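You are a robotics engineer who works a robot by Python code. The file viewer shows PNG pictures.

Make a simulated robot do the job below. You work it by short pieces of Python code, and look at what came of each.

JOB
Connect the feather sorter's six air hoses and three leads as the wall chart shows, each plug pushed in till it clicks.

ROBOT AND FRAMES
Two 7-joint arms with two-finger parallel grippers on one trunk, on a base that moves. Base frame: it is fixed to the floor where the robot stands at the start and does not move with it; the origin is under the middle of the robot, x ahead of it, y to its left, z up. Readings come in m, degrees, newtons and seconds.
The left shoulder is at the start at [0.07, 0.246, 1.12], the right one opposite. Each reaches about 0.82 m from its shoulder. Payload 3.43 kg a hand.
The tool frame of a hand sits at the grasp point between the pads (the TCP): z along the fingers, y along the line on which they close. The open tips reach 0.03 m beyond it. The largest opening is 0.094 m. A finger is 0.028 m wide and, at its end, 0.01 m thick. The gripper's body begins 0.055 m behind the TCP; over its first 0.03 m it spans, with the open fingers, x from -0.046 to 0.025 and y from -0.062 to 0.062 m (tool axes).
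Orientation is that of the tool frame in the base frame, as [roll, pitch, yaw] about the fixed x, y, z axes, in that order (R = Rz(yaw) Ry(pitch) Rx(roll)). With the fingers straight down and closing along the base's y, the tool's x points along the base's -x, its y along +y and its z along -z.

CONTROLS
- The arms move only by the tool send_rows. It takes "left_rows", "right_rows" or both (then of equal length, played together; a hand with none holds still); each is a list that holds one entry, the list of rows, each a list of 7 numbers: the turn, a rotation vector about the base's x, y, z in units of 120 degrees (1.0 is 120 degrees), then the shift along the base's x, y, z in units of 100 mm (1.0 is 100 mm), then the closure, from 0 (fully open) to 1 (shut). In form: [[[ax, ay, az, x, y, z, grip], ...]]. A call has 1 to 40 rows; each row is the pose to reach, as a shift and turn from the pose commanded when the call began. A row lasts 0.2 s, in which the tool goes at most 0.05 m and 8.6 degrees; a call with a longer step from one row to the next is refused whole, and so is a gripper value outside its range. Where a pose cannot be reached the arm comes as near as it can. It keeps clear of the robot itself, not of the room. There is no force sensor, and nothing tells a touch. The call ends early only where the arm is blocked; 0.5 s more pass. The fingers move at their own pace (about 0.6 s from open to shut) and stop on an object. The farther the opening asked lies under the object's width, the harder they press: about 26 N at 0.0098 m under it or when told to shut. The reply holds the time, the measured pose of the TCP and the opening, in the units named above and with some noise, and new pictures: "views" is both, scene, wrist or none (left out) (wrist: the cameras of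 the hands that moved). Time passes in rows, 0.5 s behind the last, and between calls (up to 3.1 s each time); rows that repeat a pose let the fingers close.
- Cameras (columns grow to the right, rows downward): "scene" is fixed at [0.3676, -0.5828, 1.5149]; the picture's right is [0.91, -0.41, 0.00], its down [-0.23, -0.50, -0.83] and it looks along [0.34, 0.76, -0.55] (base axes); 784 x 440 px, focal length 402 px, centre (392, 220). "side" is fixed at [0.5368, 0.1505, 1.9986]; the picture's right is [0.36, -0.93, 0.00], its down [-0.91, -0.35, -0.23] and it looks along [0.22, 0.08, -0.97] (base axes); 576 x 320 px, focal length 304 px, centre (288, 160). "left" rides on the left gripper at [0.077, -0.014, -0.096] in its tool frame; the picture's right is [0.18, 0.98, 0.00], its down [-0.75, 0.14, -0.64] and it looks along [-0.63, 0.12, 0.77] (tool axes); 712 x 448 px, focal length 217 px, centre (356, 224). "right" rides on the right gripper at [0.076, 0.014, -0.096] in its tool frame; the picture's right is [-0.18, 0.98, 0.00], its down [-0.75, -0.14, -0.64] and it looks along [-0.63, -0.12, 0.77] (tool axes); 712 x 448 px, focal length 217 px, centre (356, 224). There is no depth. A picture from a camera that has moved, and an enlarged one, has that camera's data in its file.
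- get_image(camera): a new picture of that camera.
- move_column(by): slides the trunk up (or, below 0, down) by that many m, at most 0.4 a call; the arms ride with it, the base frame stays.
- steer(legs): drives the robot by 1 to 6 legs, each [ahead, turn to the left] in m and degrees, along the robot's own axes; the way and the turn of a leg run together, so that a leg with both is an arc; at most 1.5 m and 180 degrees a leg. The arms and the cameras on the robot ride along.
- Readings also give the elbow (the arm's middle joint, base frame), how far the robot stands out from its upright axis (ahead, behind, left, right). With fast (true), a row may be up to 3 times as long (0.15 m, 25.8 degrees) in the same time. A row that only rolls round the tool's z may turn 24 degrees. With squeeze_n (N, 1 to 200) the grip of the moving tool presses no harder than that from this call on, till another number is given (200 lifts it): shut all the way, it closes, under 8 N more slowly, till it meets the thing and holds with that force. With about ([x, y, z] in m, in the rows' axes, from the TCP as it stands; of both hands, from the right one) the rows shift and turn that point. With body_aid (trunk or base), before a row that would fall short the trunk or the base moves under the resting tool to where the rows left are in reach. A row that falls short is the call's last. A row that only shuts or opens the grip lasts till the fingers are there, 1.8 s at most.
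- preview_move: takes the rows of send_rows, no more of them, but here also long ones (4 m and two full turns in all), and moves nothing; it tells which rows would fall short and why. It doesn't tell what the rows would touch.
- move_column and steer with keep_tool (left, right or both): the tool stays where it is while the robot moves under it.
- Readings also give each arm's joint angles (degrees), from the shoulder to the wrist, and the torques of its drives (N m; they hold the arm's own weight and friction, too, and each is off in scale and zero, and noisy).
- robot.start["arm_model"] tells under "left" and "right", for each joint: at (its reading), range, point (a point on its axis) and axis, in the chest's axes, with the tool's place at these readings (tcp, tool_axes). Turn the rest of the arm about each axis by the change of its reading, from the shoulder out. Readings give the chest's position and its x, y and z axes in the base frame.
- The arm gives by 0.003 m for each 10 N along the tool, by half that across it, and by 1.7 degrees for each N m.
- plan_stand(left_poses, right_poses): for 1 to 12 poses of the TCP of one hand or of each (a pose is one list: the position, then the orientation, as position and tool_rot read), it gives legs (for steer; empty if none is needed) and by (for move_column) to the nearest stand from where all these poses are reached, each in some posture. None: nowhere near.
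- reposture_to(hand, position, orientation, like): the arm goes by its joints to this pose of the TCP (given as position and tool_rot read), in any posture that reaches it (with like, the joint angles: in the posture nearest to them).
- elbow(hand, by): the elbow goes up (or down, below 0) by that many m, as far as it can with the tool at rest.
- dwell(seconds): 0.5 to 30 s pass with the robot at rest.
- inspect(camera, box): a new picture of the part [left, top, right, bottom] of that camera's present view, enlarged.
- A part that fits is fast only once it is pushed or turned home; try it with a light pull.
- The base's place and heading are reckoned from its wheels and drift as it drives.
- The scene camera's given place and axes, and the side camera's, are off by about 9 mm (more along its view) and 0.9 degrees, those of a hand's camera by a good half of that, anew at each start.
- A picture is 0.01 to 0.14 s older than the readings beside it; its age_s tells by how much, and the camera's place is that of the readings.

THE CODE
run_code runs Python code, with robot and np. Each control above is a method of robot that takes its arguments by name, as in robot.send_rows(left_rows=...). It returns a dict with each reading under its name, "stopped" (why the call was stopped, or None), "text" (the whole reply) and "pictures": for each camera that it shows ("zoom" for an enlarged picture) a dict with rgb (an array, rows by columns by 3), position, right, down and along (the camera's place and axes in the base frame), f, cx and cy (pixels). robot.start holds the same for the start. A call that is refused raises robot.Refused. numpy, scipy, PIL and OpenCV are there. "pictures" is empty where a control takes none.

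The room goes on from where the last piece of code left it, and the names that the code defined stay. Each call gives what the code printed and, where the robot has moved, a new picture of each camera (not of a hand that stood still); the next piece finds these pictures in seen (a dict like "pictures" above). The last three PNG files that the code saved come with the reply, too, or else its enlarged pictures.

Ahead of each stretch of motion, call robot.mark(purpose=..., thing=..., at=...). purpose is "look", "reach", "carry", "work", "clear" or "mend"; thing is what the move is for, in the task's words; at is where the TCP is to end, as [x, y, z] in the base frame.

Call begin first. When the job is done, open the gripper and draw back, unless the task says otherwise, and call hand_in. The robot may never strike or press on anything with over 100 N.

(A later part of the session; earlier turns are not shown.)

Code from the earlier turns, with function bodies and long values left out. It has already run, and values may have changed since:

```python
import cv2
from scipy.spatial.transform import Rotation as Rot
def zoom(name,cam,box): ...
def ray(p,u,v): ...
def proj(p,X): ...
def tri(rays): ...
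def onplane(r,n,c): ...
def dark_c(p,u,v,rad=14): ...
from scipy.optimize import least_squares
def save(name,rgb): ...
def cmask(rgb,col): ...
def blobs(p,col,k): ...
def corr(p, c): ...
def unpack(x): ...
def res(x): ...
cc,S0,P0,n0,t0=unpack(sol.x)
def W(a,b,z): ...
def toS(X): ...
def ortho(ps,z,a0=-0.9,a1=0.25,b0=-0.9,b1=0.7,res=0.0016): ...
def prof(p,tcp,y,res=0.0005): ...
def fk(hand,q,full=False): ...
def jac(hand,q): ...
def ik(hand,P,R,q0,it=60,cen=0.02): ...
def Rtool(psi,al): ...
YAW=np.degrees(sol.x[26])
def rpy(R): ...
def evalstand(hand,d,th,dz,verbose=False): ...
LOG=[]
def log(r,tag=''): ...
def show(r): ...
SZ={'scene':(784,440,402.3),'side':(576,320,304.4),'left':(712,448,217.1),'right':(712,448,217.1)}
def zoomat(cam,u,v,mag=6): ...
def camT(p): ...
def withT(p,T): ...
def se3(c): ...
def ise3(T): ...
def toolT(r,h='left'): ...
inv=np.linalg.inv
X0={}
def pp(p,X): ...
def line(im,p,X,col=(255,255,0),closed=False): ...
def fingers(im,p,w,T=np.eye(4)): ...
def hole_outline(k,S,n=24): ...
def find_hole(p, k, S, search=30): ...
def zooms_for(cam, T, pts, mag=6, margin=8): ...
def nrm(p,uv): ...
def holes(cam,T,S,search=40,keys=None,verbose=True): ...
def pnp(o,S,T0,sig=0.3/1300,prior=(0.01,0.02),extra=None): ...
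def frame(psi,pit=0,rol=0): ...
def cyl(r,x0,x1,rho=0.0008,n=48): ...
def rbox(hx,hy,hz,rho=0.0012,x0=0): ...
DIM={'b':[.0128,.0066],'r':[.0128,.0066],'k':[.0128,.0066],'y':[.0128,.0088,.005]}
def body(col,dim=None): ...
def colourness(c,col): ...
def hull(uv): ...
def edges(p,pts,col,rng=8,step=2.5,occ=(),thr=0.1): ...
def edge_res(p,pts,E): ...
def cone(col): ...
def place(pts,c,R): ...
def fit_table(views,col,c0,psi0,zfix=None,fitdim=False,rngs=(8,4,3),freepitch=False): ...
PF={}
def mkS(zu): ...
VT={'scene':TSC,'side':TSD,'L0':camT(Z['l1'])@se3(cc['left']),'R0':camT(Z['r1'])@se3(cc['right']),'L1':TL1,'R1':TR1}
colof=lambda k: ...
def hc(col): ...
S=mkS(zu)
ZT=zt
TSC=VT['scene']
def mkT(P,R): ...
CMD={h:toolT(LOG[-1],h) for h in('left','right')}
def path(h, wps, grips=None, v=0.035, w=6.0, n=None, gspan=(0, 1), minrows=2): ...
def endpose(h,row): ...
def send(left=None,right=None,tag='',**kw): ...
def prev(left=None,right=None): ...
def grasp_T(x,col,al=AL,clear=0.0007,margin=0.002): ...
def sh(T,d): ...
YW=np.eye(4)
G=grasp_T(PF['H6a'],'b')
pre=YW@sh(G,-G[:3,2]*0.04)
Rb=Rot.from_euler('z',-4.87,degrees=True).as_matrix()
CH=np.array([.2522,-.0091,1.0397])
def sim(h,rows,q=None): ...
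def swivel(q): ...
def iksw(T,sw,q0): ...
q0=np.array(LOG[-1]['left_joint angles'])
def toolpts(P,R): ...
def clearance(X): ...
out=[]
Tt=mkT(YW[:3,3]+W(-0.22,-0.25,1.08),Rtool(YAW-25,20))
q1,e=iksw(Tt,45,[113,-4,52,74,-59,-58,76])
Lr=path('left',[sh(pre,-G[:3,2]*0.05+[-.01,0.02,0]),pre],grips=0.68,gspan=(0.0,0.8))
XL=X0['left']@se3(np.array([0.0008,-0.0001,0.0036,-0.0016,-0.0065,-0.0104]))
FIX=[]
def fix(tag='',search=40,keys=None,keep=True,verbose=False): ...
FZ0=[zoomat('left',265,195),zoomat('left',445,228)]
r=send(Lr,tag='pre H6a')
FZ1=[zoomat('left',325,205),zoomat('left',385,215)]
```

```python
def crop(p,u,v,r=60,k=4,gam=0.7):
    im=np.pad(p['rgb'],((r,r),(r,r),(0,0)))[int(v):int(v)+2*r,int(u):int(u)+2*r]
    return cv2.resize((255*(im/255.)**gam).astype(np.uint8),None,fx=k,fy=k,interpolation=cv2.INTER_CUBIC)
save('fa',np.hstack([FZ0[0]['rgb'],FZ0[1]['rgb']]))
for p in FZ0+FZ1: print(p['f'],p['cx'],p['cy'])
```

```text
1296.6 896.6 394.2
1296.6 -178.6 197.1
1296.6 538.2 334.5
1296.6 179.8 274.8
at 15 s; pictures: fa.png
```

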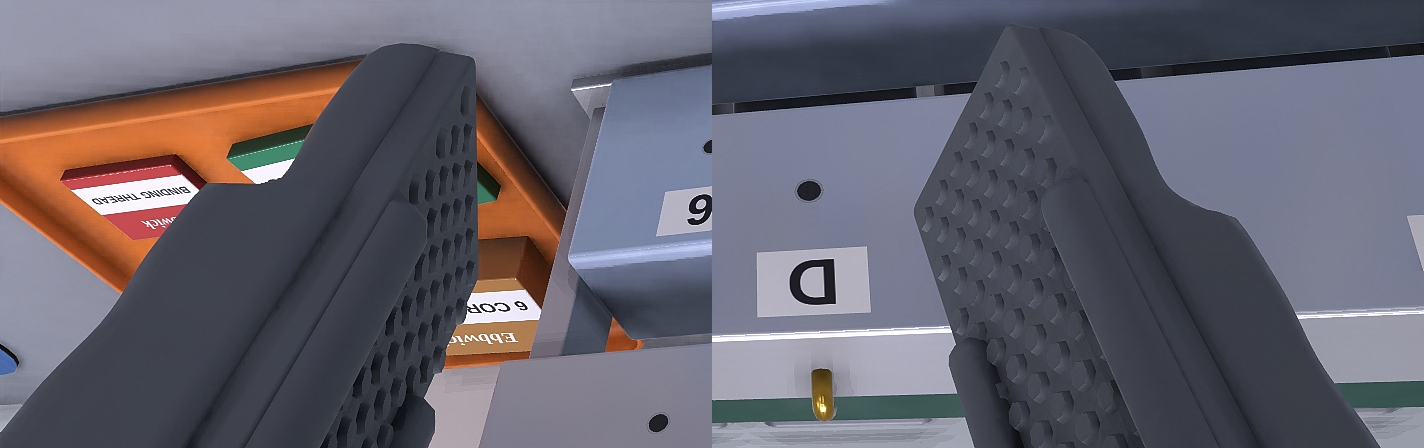

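```python
FT=[(FZ0[0],-1,.094,{'n':(440,50),'s':(205,184),'c':(474,58),'f':(476,268)}),
(FZ0[1],1,.094,{'n':(329,28),'s':(525,216),'c':(297,26),'f':(203,210)}),
(FZ1[0],-1,.0298,{'n':(402,48),'s':(246,190),'c':(432,55)}),
(FZ1[1],1,.0298,{'n':(402,54),'s':(553,241),'c':(372,51),'f':(304,255)})]
rows=[]
for p,sg,w,ft in FT:
    r_=[]
    for k in 'nscf':
        if k in ft:
            im=crop(p,*ft[k],r=20,k=6);cv2.drawMarker(im,(120,120),(255,0,0),cv2.MARKER_CROSS,14,1)
        else: im=np.zeros((240,240,3),np.uint8)
        r_.append(im)
    rows.append(np.hstack(r_))
save('fa',np.vstack(rows))
def ff(x):
    T=XL@se3(x[:6]);F={'n':x[6:9],'s':x[9:12],'c':x[12:15],'f':x[15:18]};r=[]
    for p,sg,w,ft in FT:
        for k,uv in ft.items():
            X=np.array([F[k][0],sg*(w/2+F[k][1]),F[k][2]]);r+=list((pp(withT(p,T),X)[0]-uv)/(3 if k=='f' else 1))
    r+=[(F['c'][0]+F['f'][0])/2e-4,(F['c'][0]-.0135)/5e-4,(F['c'][2]-.0296)/2e-4,(F['f'][2]-.0296)/2e-4,(F['c'][1]-F['f'][1])/2e-4]
    return np.r_[r,x[:3]/.004,x[3:6]/.005]
s=least_squares(ff,np.r_[np.zeros(6),.013,.005,.03,.014,.016,.005,.0135,.0017,.0296,-.0135,.0017,.0296],x_scale=1e-3)
print(s.x[:3]*1000,np.degrees(s.x[3:6]),s.x[6:].reshape(4,3)*1000,s.fun.round(1));XF=XL@se3(s.x[:6]);print(XL,XF)
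```

```text
[-1.0646 -3.2755 -0.9901] [ 0.0198  0.2635 -0.0949] [[ 14.2444   4.104   28.8324]
 [ 14.1458  14.6637  -0.0171]
 [ 13.5529   1.025   29.6075]
 [-13.5607   1.0519  29.5892]] [-0.6 -0.1  1.5 -1.  -0.9  0.5  0.1  2.9 -0.3 -0.2  0.3  2.2  0.4 -1.6  0.1 -0.   0.2  0.5 -0.5 -0.5 -0.3  1.2 -0.1 -0.3  0.4 -0.2 -0.9 -0.5  0.8 -3.  -0.
  0.1  0.  -0.1 -0.1 -0.3 -0.8 -0.2  0.1  0.9 -0.3]
[[ 0.1879 -0.7499 -0.6344  0.0759]
 [ 0.9821  0.1534  0.1095 -0.0143]
 [ 0.0152 -0.6436  0.7652 -0.0924]
 [ 0.      0.      0.      1.    ]] [[ 0.192  -0.7498 -0.6332  0.0788]
 [ 0.9813  0.1551  0.114  -0.0159]
 [ 0.0128 -0.6433  0.7655 -0.0911]
 [ 0.      0.      0.      1.    ]]
at 15 s; pictures: fa.png
```

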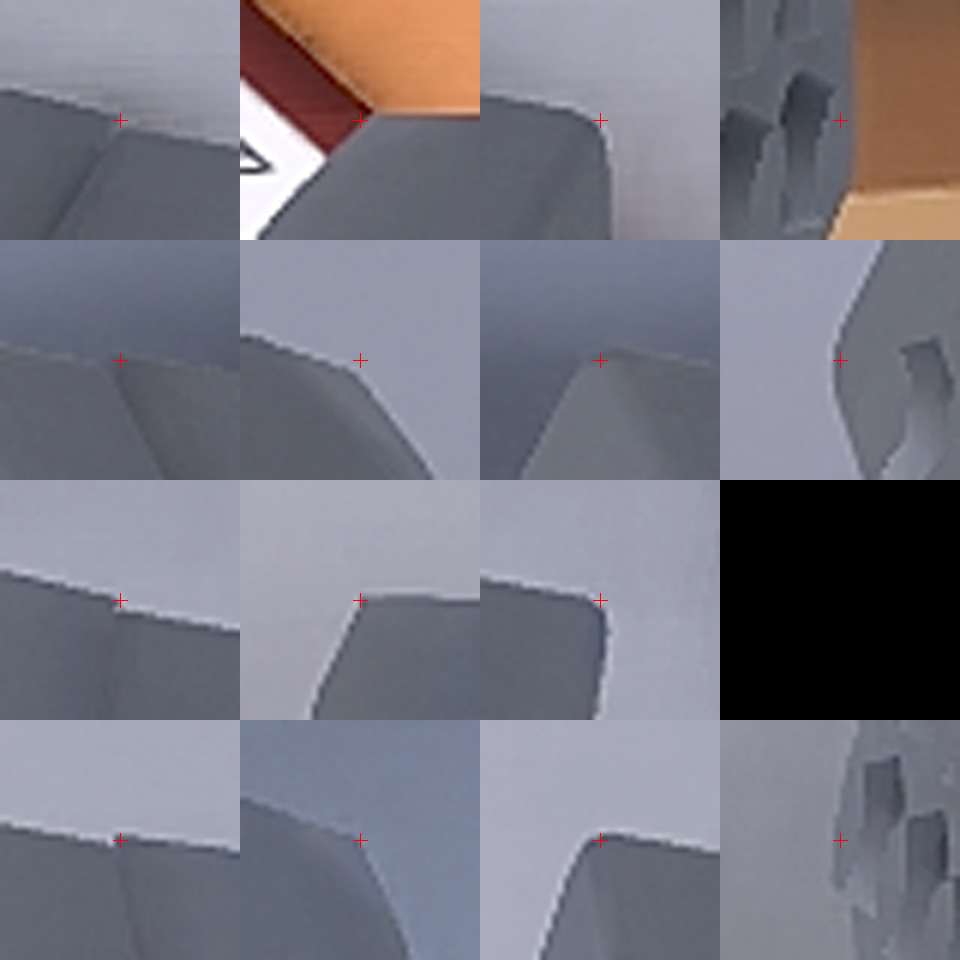

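```python
XL=XF.copy()
YW=np.eye(4)
def updY(T):   # true -> robot frame, taken from the last fix (so that cmd = YW @ tool)
    global YW
    YW=CMD['left']@inv(T@inv(XL))
updY(FIX[-1]['T'])
T,o=fix('pre H6a',search=120,keep=False,verbose=True);updY(T)
T,o=fix('pre H6a',search=60,keep=False,verbose=True);updY(T);FIX[-1].update(T=T,o=o)
def finger_occ(Tt,w):
    o=[]
    for s in(-1,1):
        A=np.array([[x,s*(w/2+y),z] for x in(-.0143,.0143) for y,z in[(-.0002,.0303),(.009,.0303),(.012,0),(.015,0),(.02,-.05),(-.0005,-.05)]])
        o.append(A@Tt[:3,:3].T+Tt[:3,3])
    return o
def camzoom(cam,T,X,mag=6):
    w,h,f=SZ[cam];u,v=pp(withT({'f':f,'cx':w/2,'cy':h/2},T),X)[0];return withT(zoomat(cam,u,v,mag),T)
Tt=T@inv(XL);print(toS(Tt[:3,3]))
for k in['H6a','H6b','H5b']:
    p=camzoom('left',T,PF[k][:3]);p['occ']=finger_occ(Tt,.03)
    x,st,Es=fit_table([p],'b',PF[k][:3],PF[k][3],rngs=(12,5,3));print(k,(x[:3]-PF[k][:3])*1000,np.degrees(x[3]-PF[k][3]),st)
p=camzoom('scene',TSC,Tt[:3,3]+[0,0,-0.015]);im=p['rgb'].copy()
for s in(-1,1):
    for dy in(0.001,0.009):
        X=np.array([[.014,s*(.015+dy),0],[.014,s*(.015+dy),.03],[-.014,s*(.015+dy),.03],[-.014,s*(.015+dy),0]]);line(im,p,X@Tt[:3,:3].T+Tt[:3,3],(255,255,0) if dy<.005 else (255,0,0))
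save('fa',cv2.resize(im[120:340,260:540],None,fx=4,fy=4,interpolation=cv2.INTER_CUBIC))
```

```text
left 5 [-16.7  -1.7] 1.07 0.98
left 6 [0.  0.1] 1.07 0.97
fix pre H6a ['5', '6'] rms 0.02 tool - cmd (a,b,z) mm [-4.05 -0.32  1.39] deg [ 0.24  0.06 -0.04] sd [0.9  1.21 0.98]
left 5 [-0.1 -0. ] 1.12 0.96
left 6 [0. 0.] 1.12 0.96
fix pre H6a ['5', '6'] rms 0.0 tool - cmd (a,b,z) mm [-0.02 -0.   -0.  ] deg [ 0.01  0.   -0.  ] sd [0.87 1.19 0.94]
[-0.0985 -0.4497  0.8624]
H6a [-1.3249  0.3446  1.1479] 0.42932622576754154 [(139, 0.24)]
H6b [-1.1655  1.0149  1.0373] -0.3333376974326954 [(139, 0.22)]
H5b [ 0.5502  0.6773 -0.7152] -1.456376590117807 [(112, 0.39)]
at 15 s; pictures: fa.png
```

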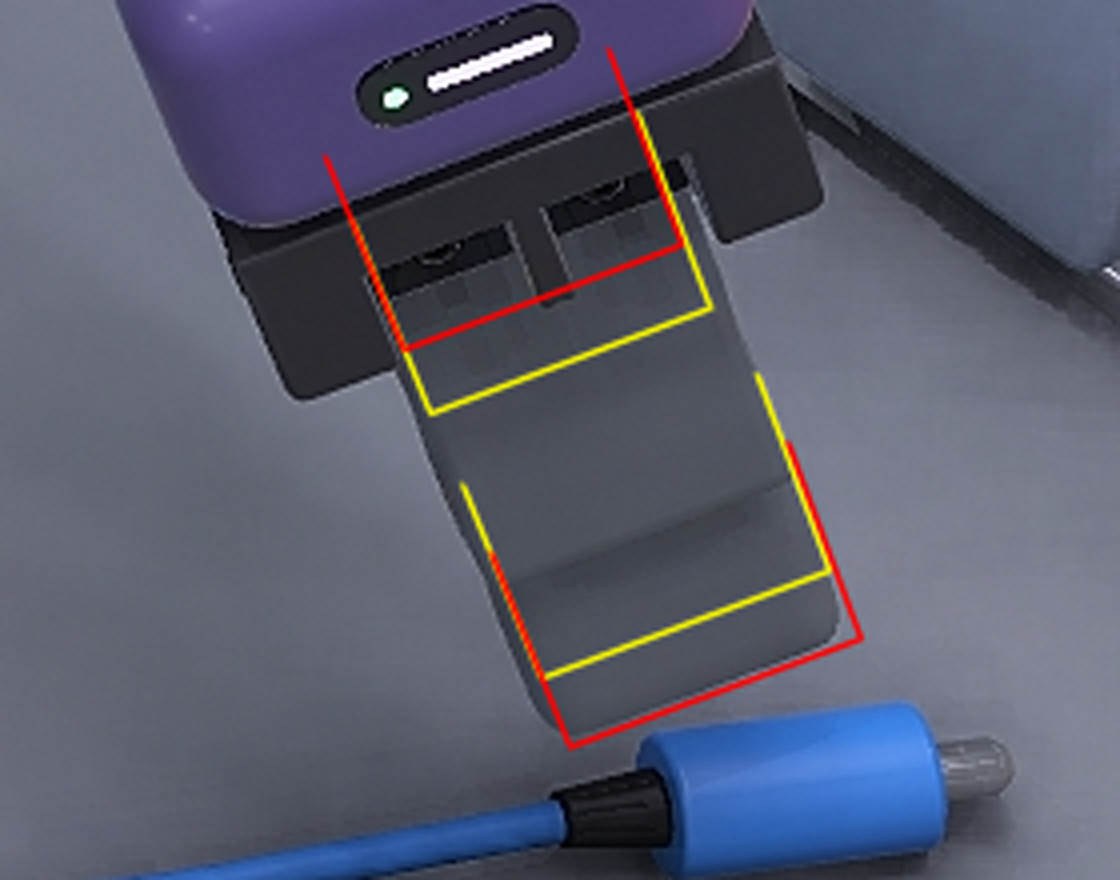

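```python
def locate(target=None,refs=(),tag='',w=None,search=80,prior=(0.002,0.004),sigt=0.004,keys=None):
    """camera pose from holes + plugs on the table; also refits the target plug"""
    T=inv(YW)@CMD['left']@XL;w=w or LOG[-1]['left_grip_width']
    o=holes('left',T,S,search,keys,False);T0=T.copy()
    if o:
        T,_,_=pnp(o,S,T,prior=prior);o=holes('left',T,S,30,keys,False)
    ks=([target] if target else [])+list(refs);zs={k:camzoom('left',T,PF[k][:3]) for k in ks}
    sv={}
    if target:
        p=camzoom('scene',TSC,PF[target][:3]);sv=p
    x=np.r_[ise3(inv(T0)@T),np.zeros(3)];BD={k:body(colof(k)) for k in ks}
    def pose(k,x):
        y=PF[k].copy()
        if k==target:y[[0,1,3]]+=x[6:9]
        return y[:3],frame(y[3],y[4])
    for rg in(16,6,3):
        T=T0@se3(x[:6]);occ=finger_occ(T@inv(XL),w)
        E={k:edges(withT(zs[k],T),place(BD[k],*pose(k,x)),colof(k),rg,occ=occ+[place(cone(colof(k)),*pose(k,x))]) for k in ks}
        Es=edges(sv,place(BD[target],*pose(target,x)),colof(target),min(rg,6),occ=occ+[place(cone(colof(target)),*pose(target,x))]) if target else None
        def f(x):
            T=T0@se3(x[:6]);r=[x[:3]/prior[0],x[3:6]/prior[1],x[6:8]/sigt,[x[8]/0.1]]
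            if o:
                d=(np.array([S[k] for k in o])-T[:3,3])@T[:3,:3];r.append(((d[:,:2]/d[:,2:]-np.array(list(o.values())))*1300/0.5).ravel())
            for k in ks: r.append(edge_res(withT(zs[k],T),place(BD[k],*pose(k,x)),E[k])/(2 if k==target else 5))
            if target: r.append(edge_res(sv,place(BD[target],*pose(target,x)),Es)/2)
            return np.concatenate(r)
        s=least_squares(f,x,x_scale=np.r_[[1e-3]*8,.02],loss='soft_l1');x=s.x
    T=T0@se3(x[:6]);d=T@inv(XL);d0=T0@inv(XL)
    print('locate',tag,list(o),{k:(len(E[k]),round(float(np.median(np.abs(edge_res(withT(zs[k],T),place(BD[k],*pose(k,x)),E[k])))),2) if len(E[k]) else None) for k in ks},'scene n',len(Es) if target else 0,
      'tool shift',((toS(d[:3,3])-toS(d0[:3,3]))*1000).round(2),'deg',np.degrees(Rot.from_matrix(d[:3,:3]@d0[:3,:3].T).as_rotvec()).round(2),'sd',(np.sqrt(np.diag(np.linalg.inv(s.jac.T@s.jac)))[:3]*1000).round(2),'plug shift',(x[6:8]*1000).round(2),round(np.degrees(x[8]),1))
    if target:
        c,R=pose(target,x);im=zs[target]['rgb'].copy();h=hull(pp(withT(zs[target],T),place(BD[target],c,R)))
        cv2.polylines(im,[((h-.5)*16).astype(np.int32)],True,(255,255,255),1,cv2.LINE_AA,4);save('loc',im)
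        PF[target][[0,1,3]]+=x[6:9]
    FIX.append(dict(cmd=CMD['left'].copy(),r=LOG[-1],T=T,o=o,tag=tag));updY(T)
    return T
T=locate('H6a',['H6b','H5b'],'pre H6a',sigt=0.0005)
G=grasp_T(PF['H6a'],'b');print(toS(G[:3,3]),toS((T@inv(XL))[:3,3]),ise3(inv(T@inv(XL))@G))
```

```text
locate pre H6a ['5', '6'] {'H6a': (139, 0.41), 'H6b': (138, 0.43), 'H5b': (82, 1.97)} scene n 72 tool shift [-0.05 -0.48  0.17] deg [0.08 0.17 0.14] sd [0.28 0.35 0.14] plug shift [-0.04 -0.25] 0.8
[-0.0845 -0.4626  0.8213] [-0.0985 -0.4502  0.8626] [-0.0018 -0.0039  0.0452 -0.0005 -0.0051 -0.0148]
at 15 s; pictures: loc.png
```

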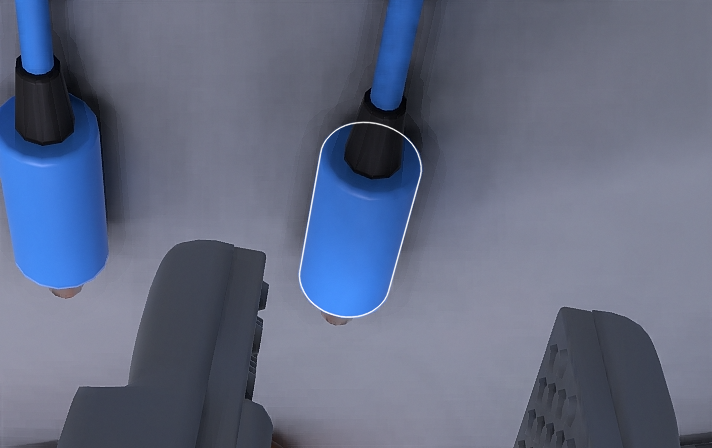

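```python
G=grasp_T(PF['H6a'],'b',clear=0.001)
r=send(path('left',[YW@sh(G,-G[:3,2]*0.015),YW@G],v=0.018),tag='down H6a')
T=locate('H6a',['H6b'],'at H6a',sigt=0.0005)
Tt=T@inv(XL);print('to go (tool axes)',ise3(inv(Tt)@G),'low corner above table',(Tt@[.014,0,.03,1])[2]-ZT)
p=camzoom('scene',TSC,Tt[:3,3]+[0,0,-0.02]);save('fa',cv2.resize(p['rgb'][100:340,240:540],None,fx=3,fy=3,interpolation=cv2.INTER_CUBIC))
```

```text
down H6a t 16.1 stopped None err mm [ 0.8 -1.5  0.9] deg [-0.   0.1 -0.1] w 0.0296 q [110.4, -3.1, 54.3, 72.7, -61.8, -60.0, 78.2] tq [11.68, 1.7, 8.13, -4.07, -0.3, 0.0, 0.12] chest z 1.0397
locate at H6a ['5', '6'] {'H6a': (138, 0.52), 'H6b': (92, 0.38)} scene n 0 tool shift [ 1.52 -2.6   2.08] deg [-0.31 -0.13  0.01] sd [0.44 0.64 0.32] plug shift [-0.05 -0.07] -0.0
to go (tool axes) [ 0.0032  0.0015  0.0009 -0.0042  0.0036  0.0018] low corner above table 0.0030790176956815296
at 16 s; pictures: scene, left, side, loc.png, fa.png
```

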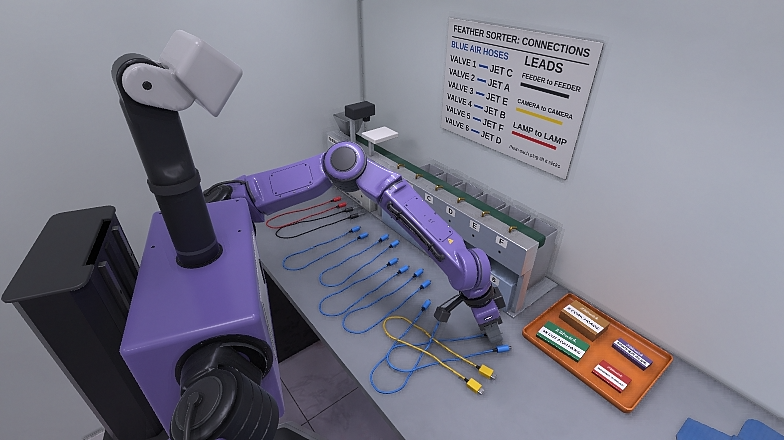

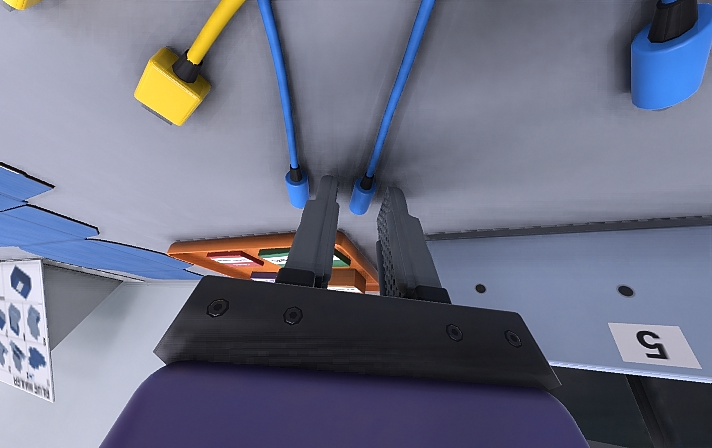

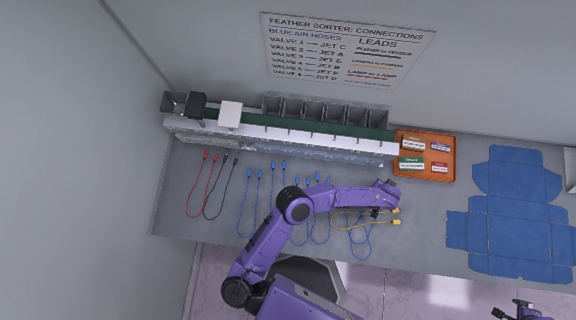

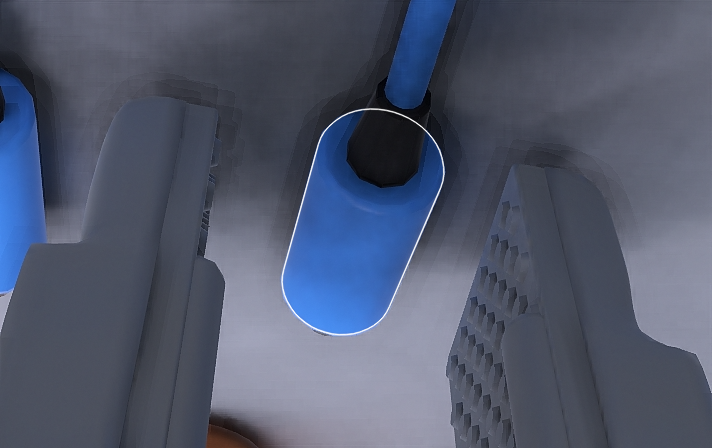

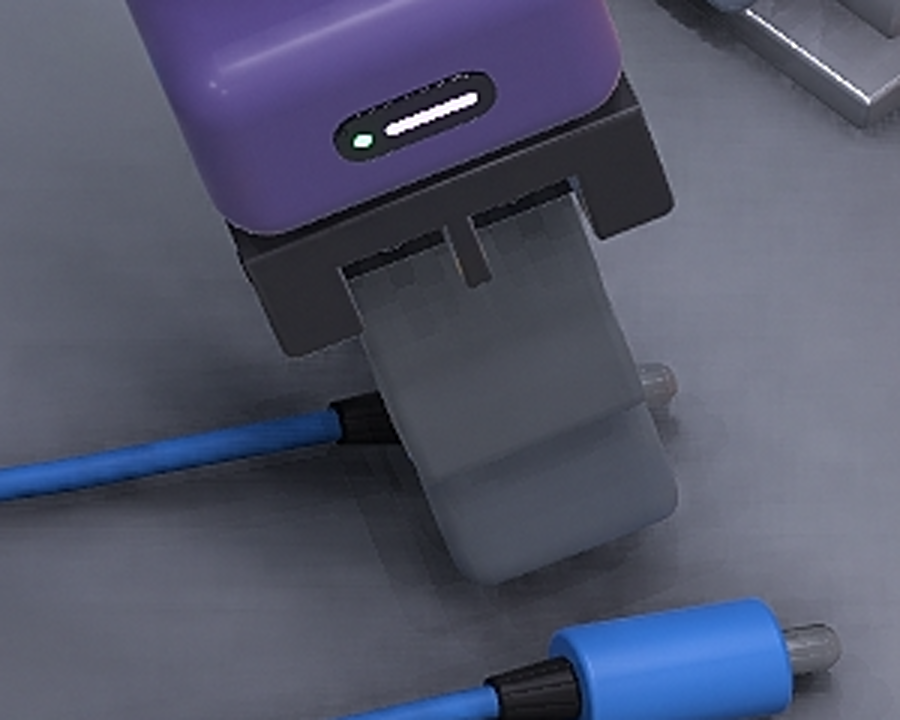

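```python
T1=locate('H6a',['H6b'],'again',sigt=0.0005)
r=log(robot.dwell(seconds=0.5),'dwell');print(r['t'],(toolT(r)[:3,3]-CMD['left'][:3,3])*1000,r['left_joint angles'],r['left_joint torques'],r['chest position'])
T=locate('H6a',['H6b'],'after dwell',sigt=0.0005)
Tt=T@inv(XL);print('to go (tool axes)',ise3(inv(Tt)@G),'low corner above table',(Tt@[.014,0,.03,1])[2]-ZT)
```

```text
locate again ['5', '6'] {'H6a': (138, 0.35), 'H6b': (91, 0.42)} scene n 0 tool shift [ 0.06 -0.14 -0.14] deg [ 0.02 -0.12  0.05] sd [0.41 0.57 0.31] plug shift [-0.   -0.07] 0.5
16.6 [ 0.672  -1.7174  0.7711] [110.4, -3.1, 54.3, 72.8, -61.9, -60.0, 78.2] [11.51, 1.32, 8.33, -4.67, -0.18, -0.1, 0.06] [0.2524, -0.0093, 1.0397]
locate after dwell ['5', '6'] {'H6a': (138, 0.46), 'H6b': (92, 0.4)} scene n 0 tool shift [-0.2   0.06  0.01] deg [-0.04 -0.04 -0.08] sd [0.42 0.5  0.3 ] plug shift [-0.    0.05] -0.5
to go (tool axes) [ 0.0031  0.0017  0.0008 -0.004   0.0065  0.0012] low corner above table 0.0029490323960366105
at 17 s; pictures: scene, side, loc.png
```

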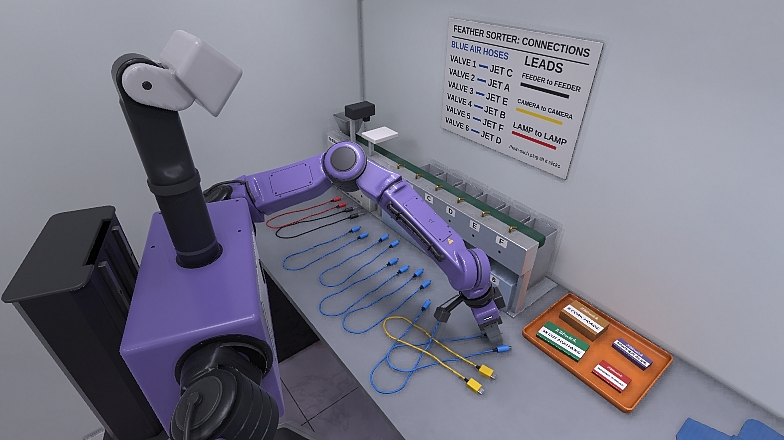

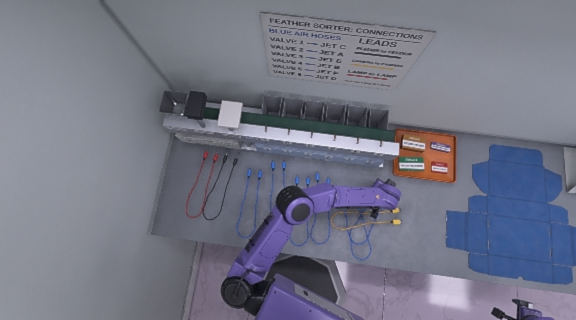

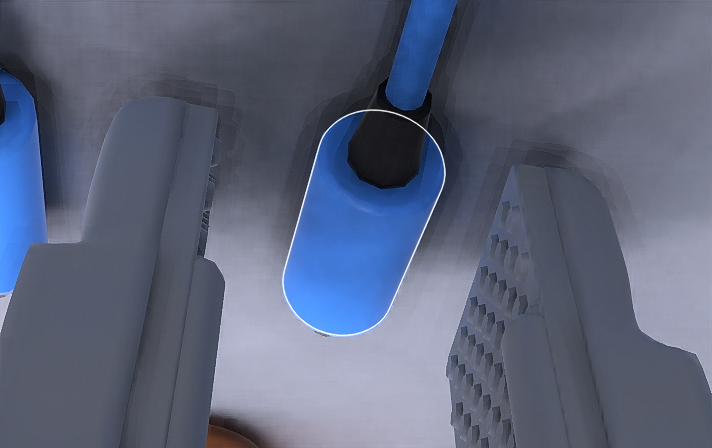

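```python
def goto_rows(Tg,**kw): return path('left',[YW@Tg],**kw)
Gc=G.copy();Gc[:3,:3]=Tt[:3,:3]
r=send(goto_rows(Gc,minrows=2),tag='trim')
T=locate('H6a',['H6b'],'trim',sigt=0.0005)
Tt=T@inv(XL);print('to go (tool axes)',ise3(inv(Tt)@G),'low corner above table',(Tt@[.014,0,.03,1])[2]-ZT)
for f in FIX:
    t=f['T']@inv(XL);R_=toolT(f['r']);print(f['tag'],(R_[:3,3]-t[:3,3])*1000,np.degrees(Rot.from_matrix(R_[:3,:3]@t[:3,:3].T).as_rotvec()).round(2),(f['cmd'][:3,3]-t[:3,3])*1000)
```

```text
trim t 17.4 stopped None err mm [ 1.4 -1.5 -0.5] deg [-0.1  0.  -0.1] w 0.0296 q [110.5, -2.9, 53.8, 73.8, -62.5, -59.2, 78.7] tq [12.08, 2.4, 8.08, -4.15, -0.28, -0.02, 0.18] chest z 1.0397
locate trim ['5', '6'] {'H6a': (138, 0.3), 'H6b': (89, 0.44)} scene n 0 tool shift [-0.19 -0.05 -1.58] deg [ 0.01 -0.01 -0.04] sd [0.42 0.49 0.31] plug shift [-0.02  0.01] -0.2
to go (tool axes) [-0.0007  0.0001 -0.0014 -0.0042  0.0066  0.0004] low corner above table -0.0005944394849480839
wp [ 4.7245 -3.0833 -4.0434] [-0.19 -0.08  0.24] [ 3.9519 -2.9163 -3.6434]
pre H6a [ 5.5509 -3.5564 -4.4231] [-0.16  0.04  0.17] [ 7.3191 -4.5205 -4.0758]
pre H6a [ 5.4888 -3.0774 -4.5927] [-0.24 -0.13  0.03] [ 7.257  -4.0415 -4.2453]
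at H6a [ 6.0837 -3.6516 -5.3447] [-0.1   0.03 -0.16] [ 5.3117 -2.1342 -6.2158]
again [ 5.9965 -3.5325 -5.2079] [-0.12  0.16 -0.21] [ 5.2244 -2.0151 -6.079 ]
after dwell [ 6.1072 -3.7393 -5.3193] [-0.08  0.2  -0.13] [ 5.4351 -2.0219 -6.0904]
trim [ 7.0381 -3.4297 -4.9761] [-0.11  0.11 -0.08] [ 5.601  -1.9287 -4.5047]
at 17 s; pictures: scene, left, side, loc.png
```

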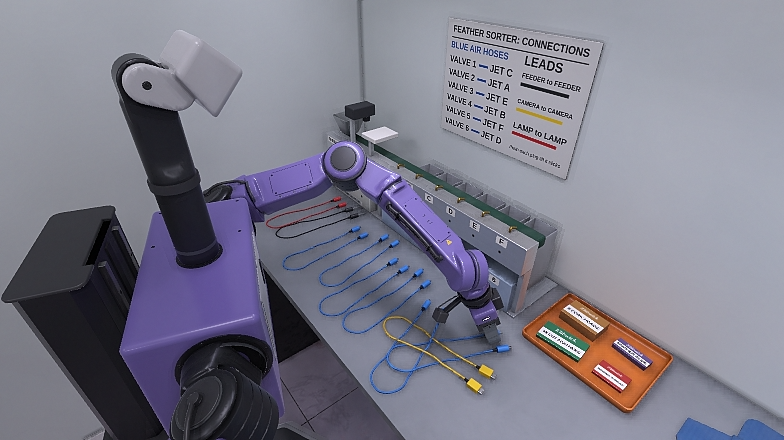

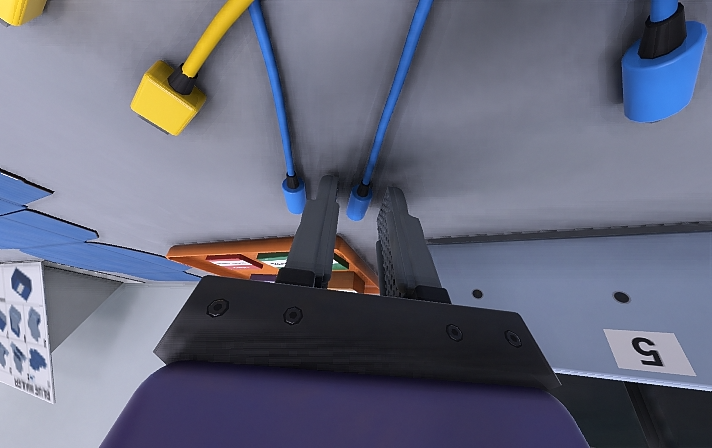

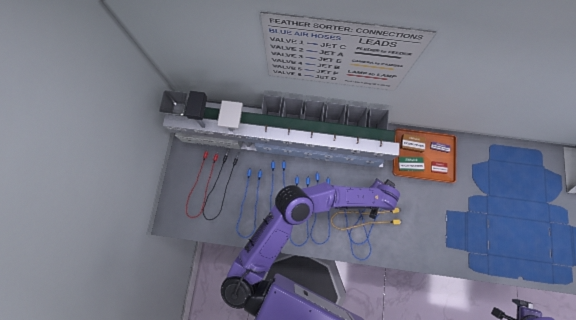

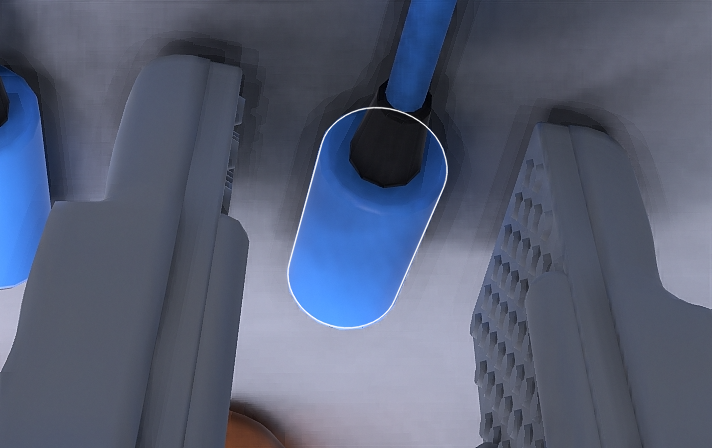

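```python
def griprow(g,d=(0,0,0)): return np.array([[0,0,0,d[0]*10,d[1]*10,d[2]*10,g]])
r=send(griprow(1.0),tag='close')
p=zoomat('left',355,205);save('fa',p['rgb'])
```

```text
close t 17.9 stopped None err mm [-0.3 -1.3 -0.7] deg [-0.1  0.  -0.1] w 0.0126 q [110.7, -2.8, 53.8, 74.1, -62.5, -59.2, 78.8] tq [11.45, 2.49, 8.0, -4.63, -0.23, -0.01, 0.06] chest z 1.0397
at 18 s; pictures: scene, left, side, fa.png
```

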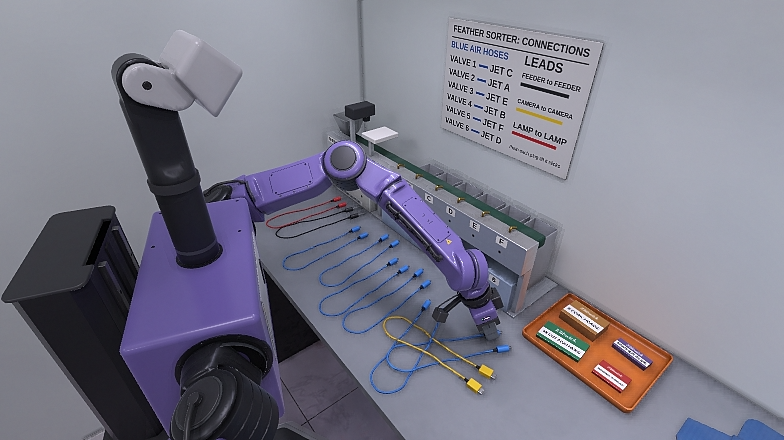

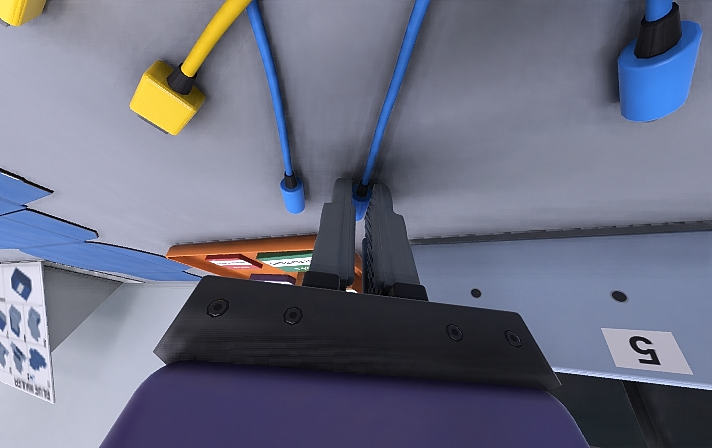

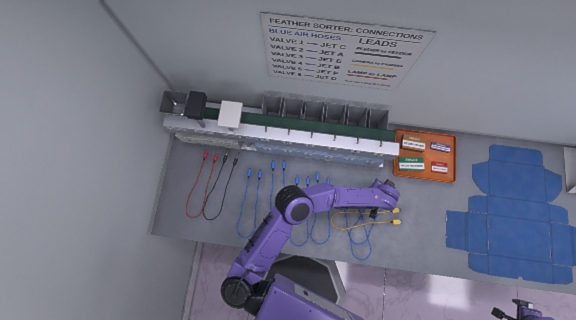

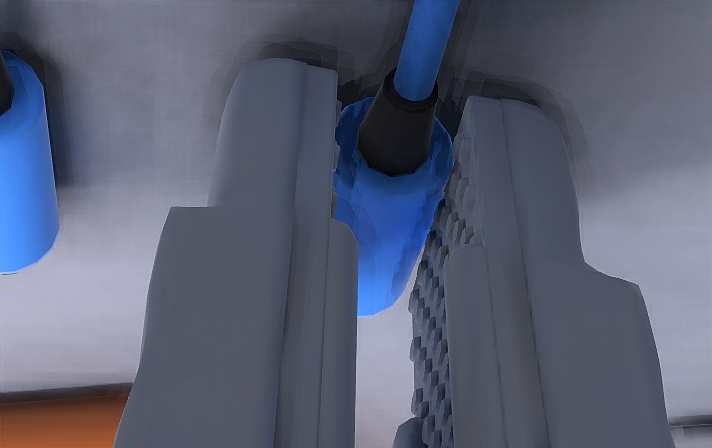

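```python
def finger_occ(Tt,w):
    o=[]
    for s in(-1,1):
        A=np.array([[x,s*(w/2+y),z] for x in(-.0143,.0143) for y,z in[(-.0003,.0303),(.009,.0303),(.012,0),(.015,0),(.02,-.05),(-.0005,-.05)]])
        B=np.array([[x,s*(w/2+y),z] for x in(.008,.0143) for y in(-.0023,.003) for z in(.006,-.05)])
        C=np.array([[x,s*(w/2+y),z] for x in(-.008,-.0143) for y in(-.0023,.003) for z in(.006,-.05)])
        o+=[M@Tt[:3,:3].T+Tt[:3,3] for M in(A,B,C)]
    o.append(np.array([[x,y,z] for x in(-.025,.025) for y in(-.062,.062) for z in(-.055,-.12)])@Tt[:3,:3].T+Tt[:3,3])
    return o
T=locate('H6a',['H6b'],'closed',sigt=0.002)
HELD={}
def set_held(k,T):
    HELD.update(k=k,col=colof(k),T=inv(T@inv(XL))@mkT(PF[k][:3],frame(PF[k][3],PF[k][4])))
    H=HELD['T'];print('in hand',(H[:3,3]*1000).round(2),'axis',H[:3,0].round(3),'finger front margin',round(1000*(DIM[HELD['col']][0]-(inv(H)@[-.014,0,.03,1])[0]),2))
    HELD['ref']=zoomat('left',357,205)
set_held('H6a',T)
```

```text
locate closed ['5', '6'] {'H6a': (18, 0.29), 'H6b': (129, 0.74)} scene n 3 tool shift [0.14 1.35 0.42] deg [-0.03 -0.11 -0.15] sd [0.3  0.41 0.22] plug shift [0.53 0.96] 1.5
in hand [-3.02  0.03 29.59] axis [-0.924  0.026  0.382] finger front margin 2.68
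at 18 s; pictures: loc.png
```

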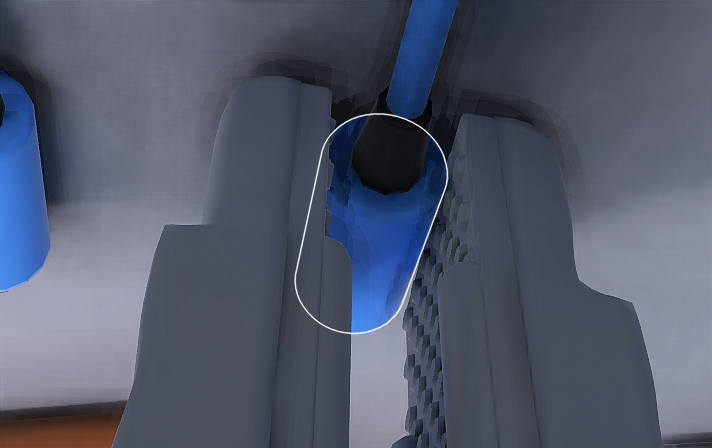

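```python
def straighten(H):
    H=H.copy();e=H[:3,0].copy();e[1]=0;e/=np.linalg.norm(e);y=np.array([0,1.,0]);H[:3,:3]=np.array([e,y,np.cross(e,y)]).T;return H
HELD['T']=straighten(HELD['T'])
PIN={'b':.008,'r':.010,'k':.028,'y':.010}
def tool_for(sock,gap,H=None,pit=0):
    """tool pose (true frame) that puts the body's front face gap m before the socket"""
    H=HELD['T'] if H is None else H
    return mkT(S[sock]-n0*(DIM[HELD['col']][0]+gap),frame(np.radians(YAW),pit))@inv(H)
Tt=T@inv(XL);P1=tool_for('6',0.014)
robot.mark(purpose='carry',thing='air hose plug to valve 6',at=[float(v) for v in (YW@P1)[:3,3]])
w1=sh(Tt,[0,0,0.025]);w2=tool_for('6',0.03)
rows=path('left',[YW@w1,YW@w2,YW@P1],v=0.025,w=5);print(len(rows))
if prev(rows):
    r=send(rows,tag='to 6')
    T=locate(None,[],'pre 6')
    p=zoomat('left',357,215);save('fa',p['rgb'])
    ps=camzoom('scene',TSC,S['6']-n0*0.02);save('fb',cv2.resize(ps['rgb'][100:340,240:540],None,fx=3,fy=3,interpolation=cv2.INTER_CUBIC))
```

```text
10
every row is in reach
to 6 t 20.6 stopped None err mm [ 0.3 -0.9  0.7] deg [ 0.1 -0.  -0.2] w 0.0126 q [118.9, -0.1, 48.3, 74.9, -52.1, -69.5, 102.7] tq [11.64, 1.75, 6.78, -5.41, -0.4, -0.15, 0.08] chest z 1.0394
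locate pre 6 ['C', 'D', '2', '3', '4', '5'] {} scene n 0 tool shift [-0.55  0.75  1.65] deg [-0.11  0.28 -0.19] sd [0.09 0.15 0.14] plug shift [0. 0.] 0.0
at 21 s; pictures: scene, left, side, fa.png, fb.png
```

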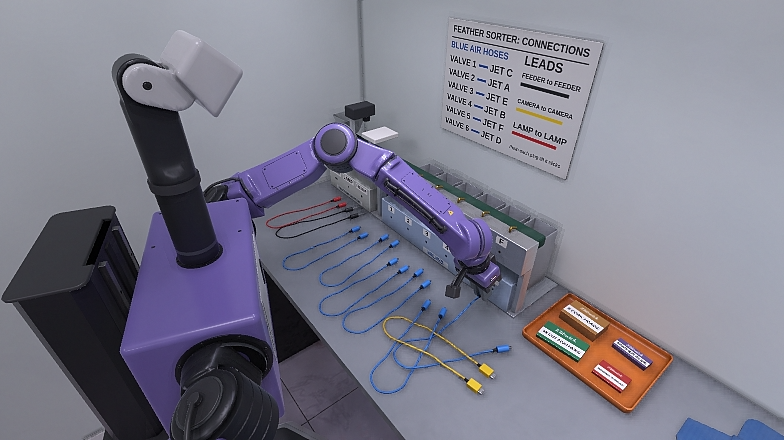

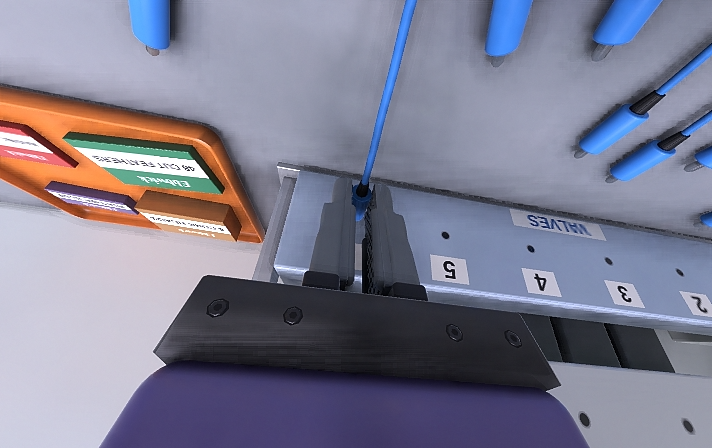

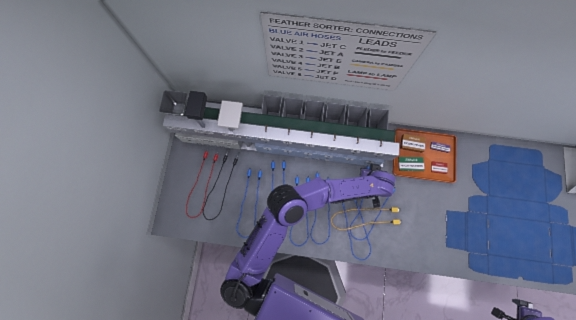

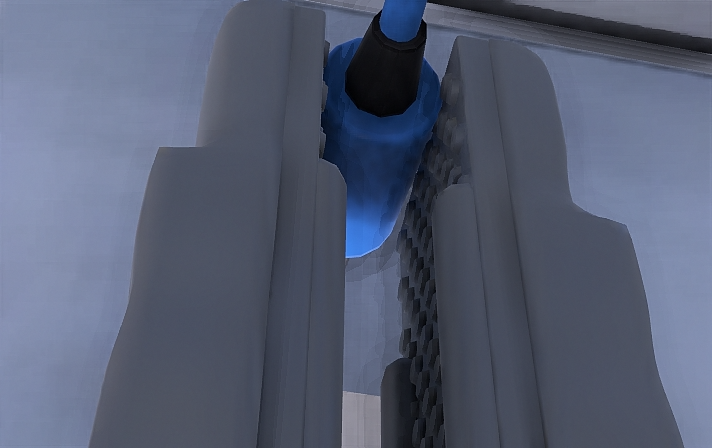

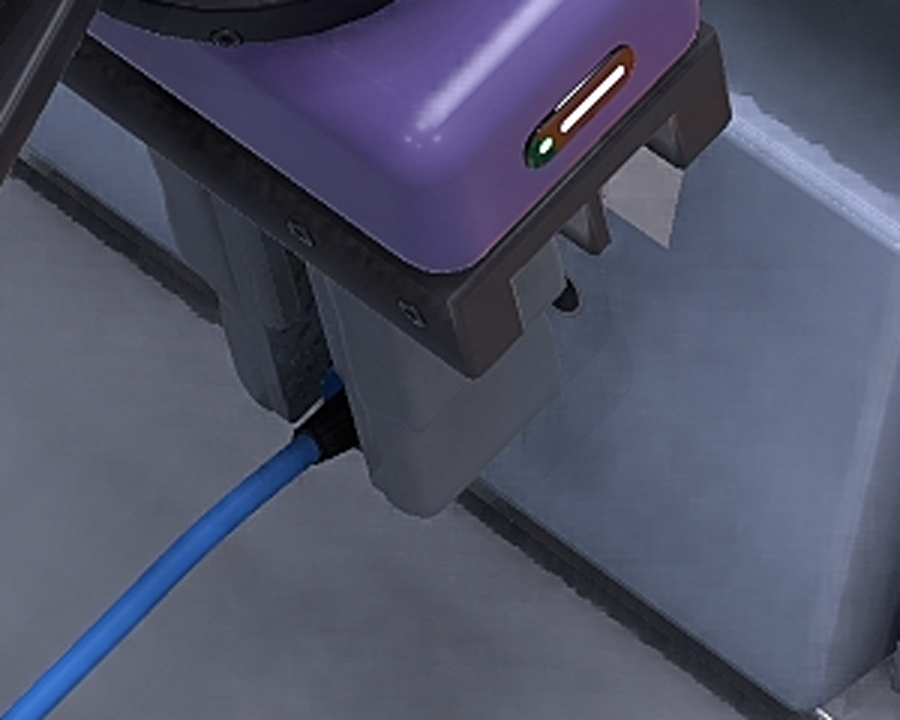

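```python
def pinpts(col):
    h=DIM[col][0]
    if col=='y': return rbox(PIN[col]/2,.006,.00225,.0005,h+PIN[col]/2)
    return cyl({'b':.003,'r':.0018,'k':.0032}[col],h,h+PIN[col],{'b':.002,'r':.001,'k':.002}[col],24)
def draw(im,p,pts,col=(255,255,255)):
    cv2.polylines(im,[((hull(pp(p,pts))-.5)*16).astype(np.int32)],True,col,1,cv2.LINE_AA,4)
def inhand(p=None,H0=None,sig=(0.0004,0.0003,0.0004,0.01,0.015),w=None,quiet=False):
    p=withT(p or zoomat('left',357,205),XL);H0=HELD['T'] if H0 is None else H0;col=HELD['col'];B=body(col)
    w=w or LOG[-1]['left_grip_width']
    def mk(x): return H0@se3(np.r_[x[:3],0,x[4],x[3]])
    x=np.zeros(5);occ=finger_occ(np.eye(4),w+0.0012)
    for rg in(8,4,3):
        H=mk(x);E=edges(p,place(B,H[:3,3],H[:3,:3]),col,rg,occ=occ+[place(cone(col),H[:3,3],H[:3,:3])],thr=0.08)
        def f(x):
            H=mk(x);return np.r_[edge_res(p,place(B,H[:3,3],H[:3,:3]),E)/1.2,x/np.array(sig)]
        s=least_squares(f,x,x_scale=[1e-3]*3+[.02]*2,loss='soft_l1');x=s.x
    H=mk(x);im=(255*(p['rgb']/255.)**0.7).astype(np.uint8).copy()
    for e in E: cv2.circle(im,(int(e[0]),int(e[1])),1,(255,255,0),-1)
    draw(im,p,place(B,H[:3,3],H[:3,:3]));draw(im,p,place(pinpts(col),H[:3,3],H[:3,:3]),(255,0,0))
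    if not quiet: print('in hand: n',len(E),'res',round(float(np.median(np.abs(s.fun[:len(E)])))*1.2,2),'shift (along,left,up) mm',(x[:3]*1000).round(2),'yaw,pitch-down',np.degrees(x[3:]).round(2))
    return H,im,p
def offs(T,sock,H=None):
    H=HELD['T'] if H is None else H;Pw=T@inv(XL)@H;col=HELD['col']
    tip=(Pw@[DIM[col][0]+PIN[col],0,0,1])[:3];fr=(Pw@[DIM[col][0],0,0,1])[:3];e=Pw[:3,0]
    a=(toS(tip)-toS(S[sock]))*1000;b=(toS(fr)-toS(S[sock]))*1000
    print(sock,'tip (a,b,z)',a.round(2),'front',b.round(2),'yaw',round(np.degrees(np.arctan2(e@t0,e@n0)),2),'pitch up',round(np.degrees(np.arcsin(e[2])),2),'roll',round(np.degrees(np.arcsin(Pw[2,1])),2))
    return a,b
Ha,ima,_=inhand(HELD['ref']);Hb,imb,p=inhand()
draw(imb,withT(p,T),hole_outline('6',S),(0,255,0))
save('fa',np.hstack([ima[:,200:560],imb[:,200:560]]));offs(T,'6');offs(T,'6',Hb)
```

```text
in hand: n 30 res 0.17 shift (along,left,up) mm [-0.02 -0.15  0.12] yaw,pitch-down [ 0.32 -1.13]
in hand: n 31 res 0.3 shift (along,left,up) mm [ 0.04 -0.14  0.23] yaw,pitch-down [ 0.34 -0.96]
6 tip (a,b,z) [-6.68  0.62  1.46] front [-14.68   0.64   1.51] yaw -0.19 pitch up -0.3 roll -0.04
6 tip (a,b,z) [-6.64  0.6   2.04] front [-14.64   0.58   1.95] yaw 0.16 pitch up 0.66 roll -0.04
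at 21 s; pictures: fa.png
```

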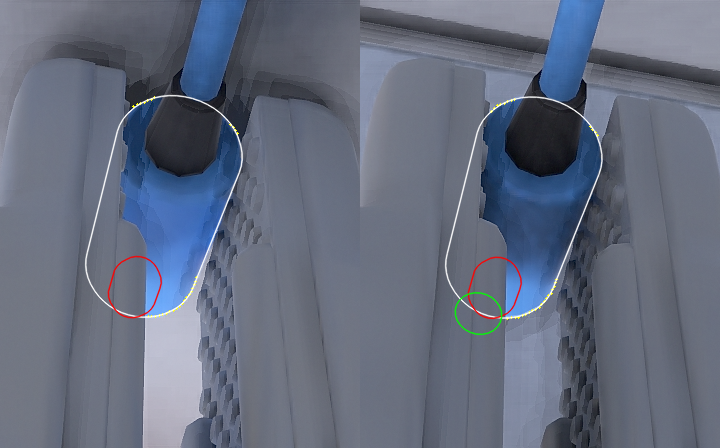

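```python
def blend(A,B,t): return A@se3(ise3(inv(A)@B)*t)
HELD['T']=blend(HELD['T'],Hb,0.5)
def approach(sock,gap,T,rot=False,**kw):
    Tt=T@inv(XL);Tg=tool_for(sock,gap)
    if not rot:
        col=HELD['col'];tip=HELD['T']@[DIM[col][0]+PIN[col],0,0,1];d=(Tg@tip-Tt@tip)[:3];Tg=sh(Tt,d)
    return path('left',[YW@Tg],**kw)
robot.mark(purpose='work',thing='air hose plug into valve 6',at=[float(v) for v in (YW@tool_for('6',0))[:3,3]])
r=send(approach('6',0.0095,T,minrows=2),tag='line up')
T=locate(None,[],'line 6');offs(T,'6');save('fa',zoomat('left',357,215)['rgb'])
```

```text
line up t 21.4 stopped None err mm [-1.4  0.9  0.5] deg [ 0.1 -0.  -0.2] w 0.0126 q [118.2, -0.3, 48.0, 73.8, -52.2, -69.3, 102.0] tq [11.89, 2.7, 6.77, -5.1, -0.4, -0.14, 0.12] chest z 1.0394
locate line 6 ['C', 'D', '2', '3', '4', '5'] {} scene n 0 tool shift [-0.93  0.33 -0.72] deg [ 0.   -0.02 -0.05] sd [0.08 0.14 0.13] plug shift [0. 0.] 0.0
6 tip (a,b,z) [-2.42  0.3  -0.71] front [-10.42   0.31  -0.73] yaw -0.06 pitch up 0.2 roll -0.04
at 21 s; pictures: scene, left, side, fa.png
```

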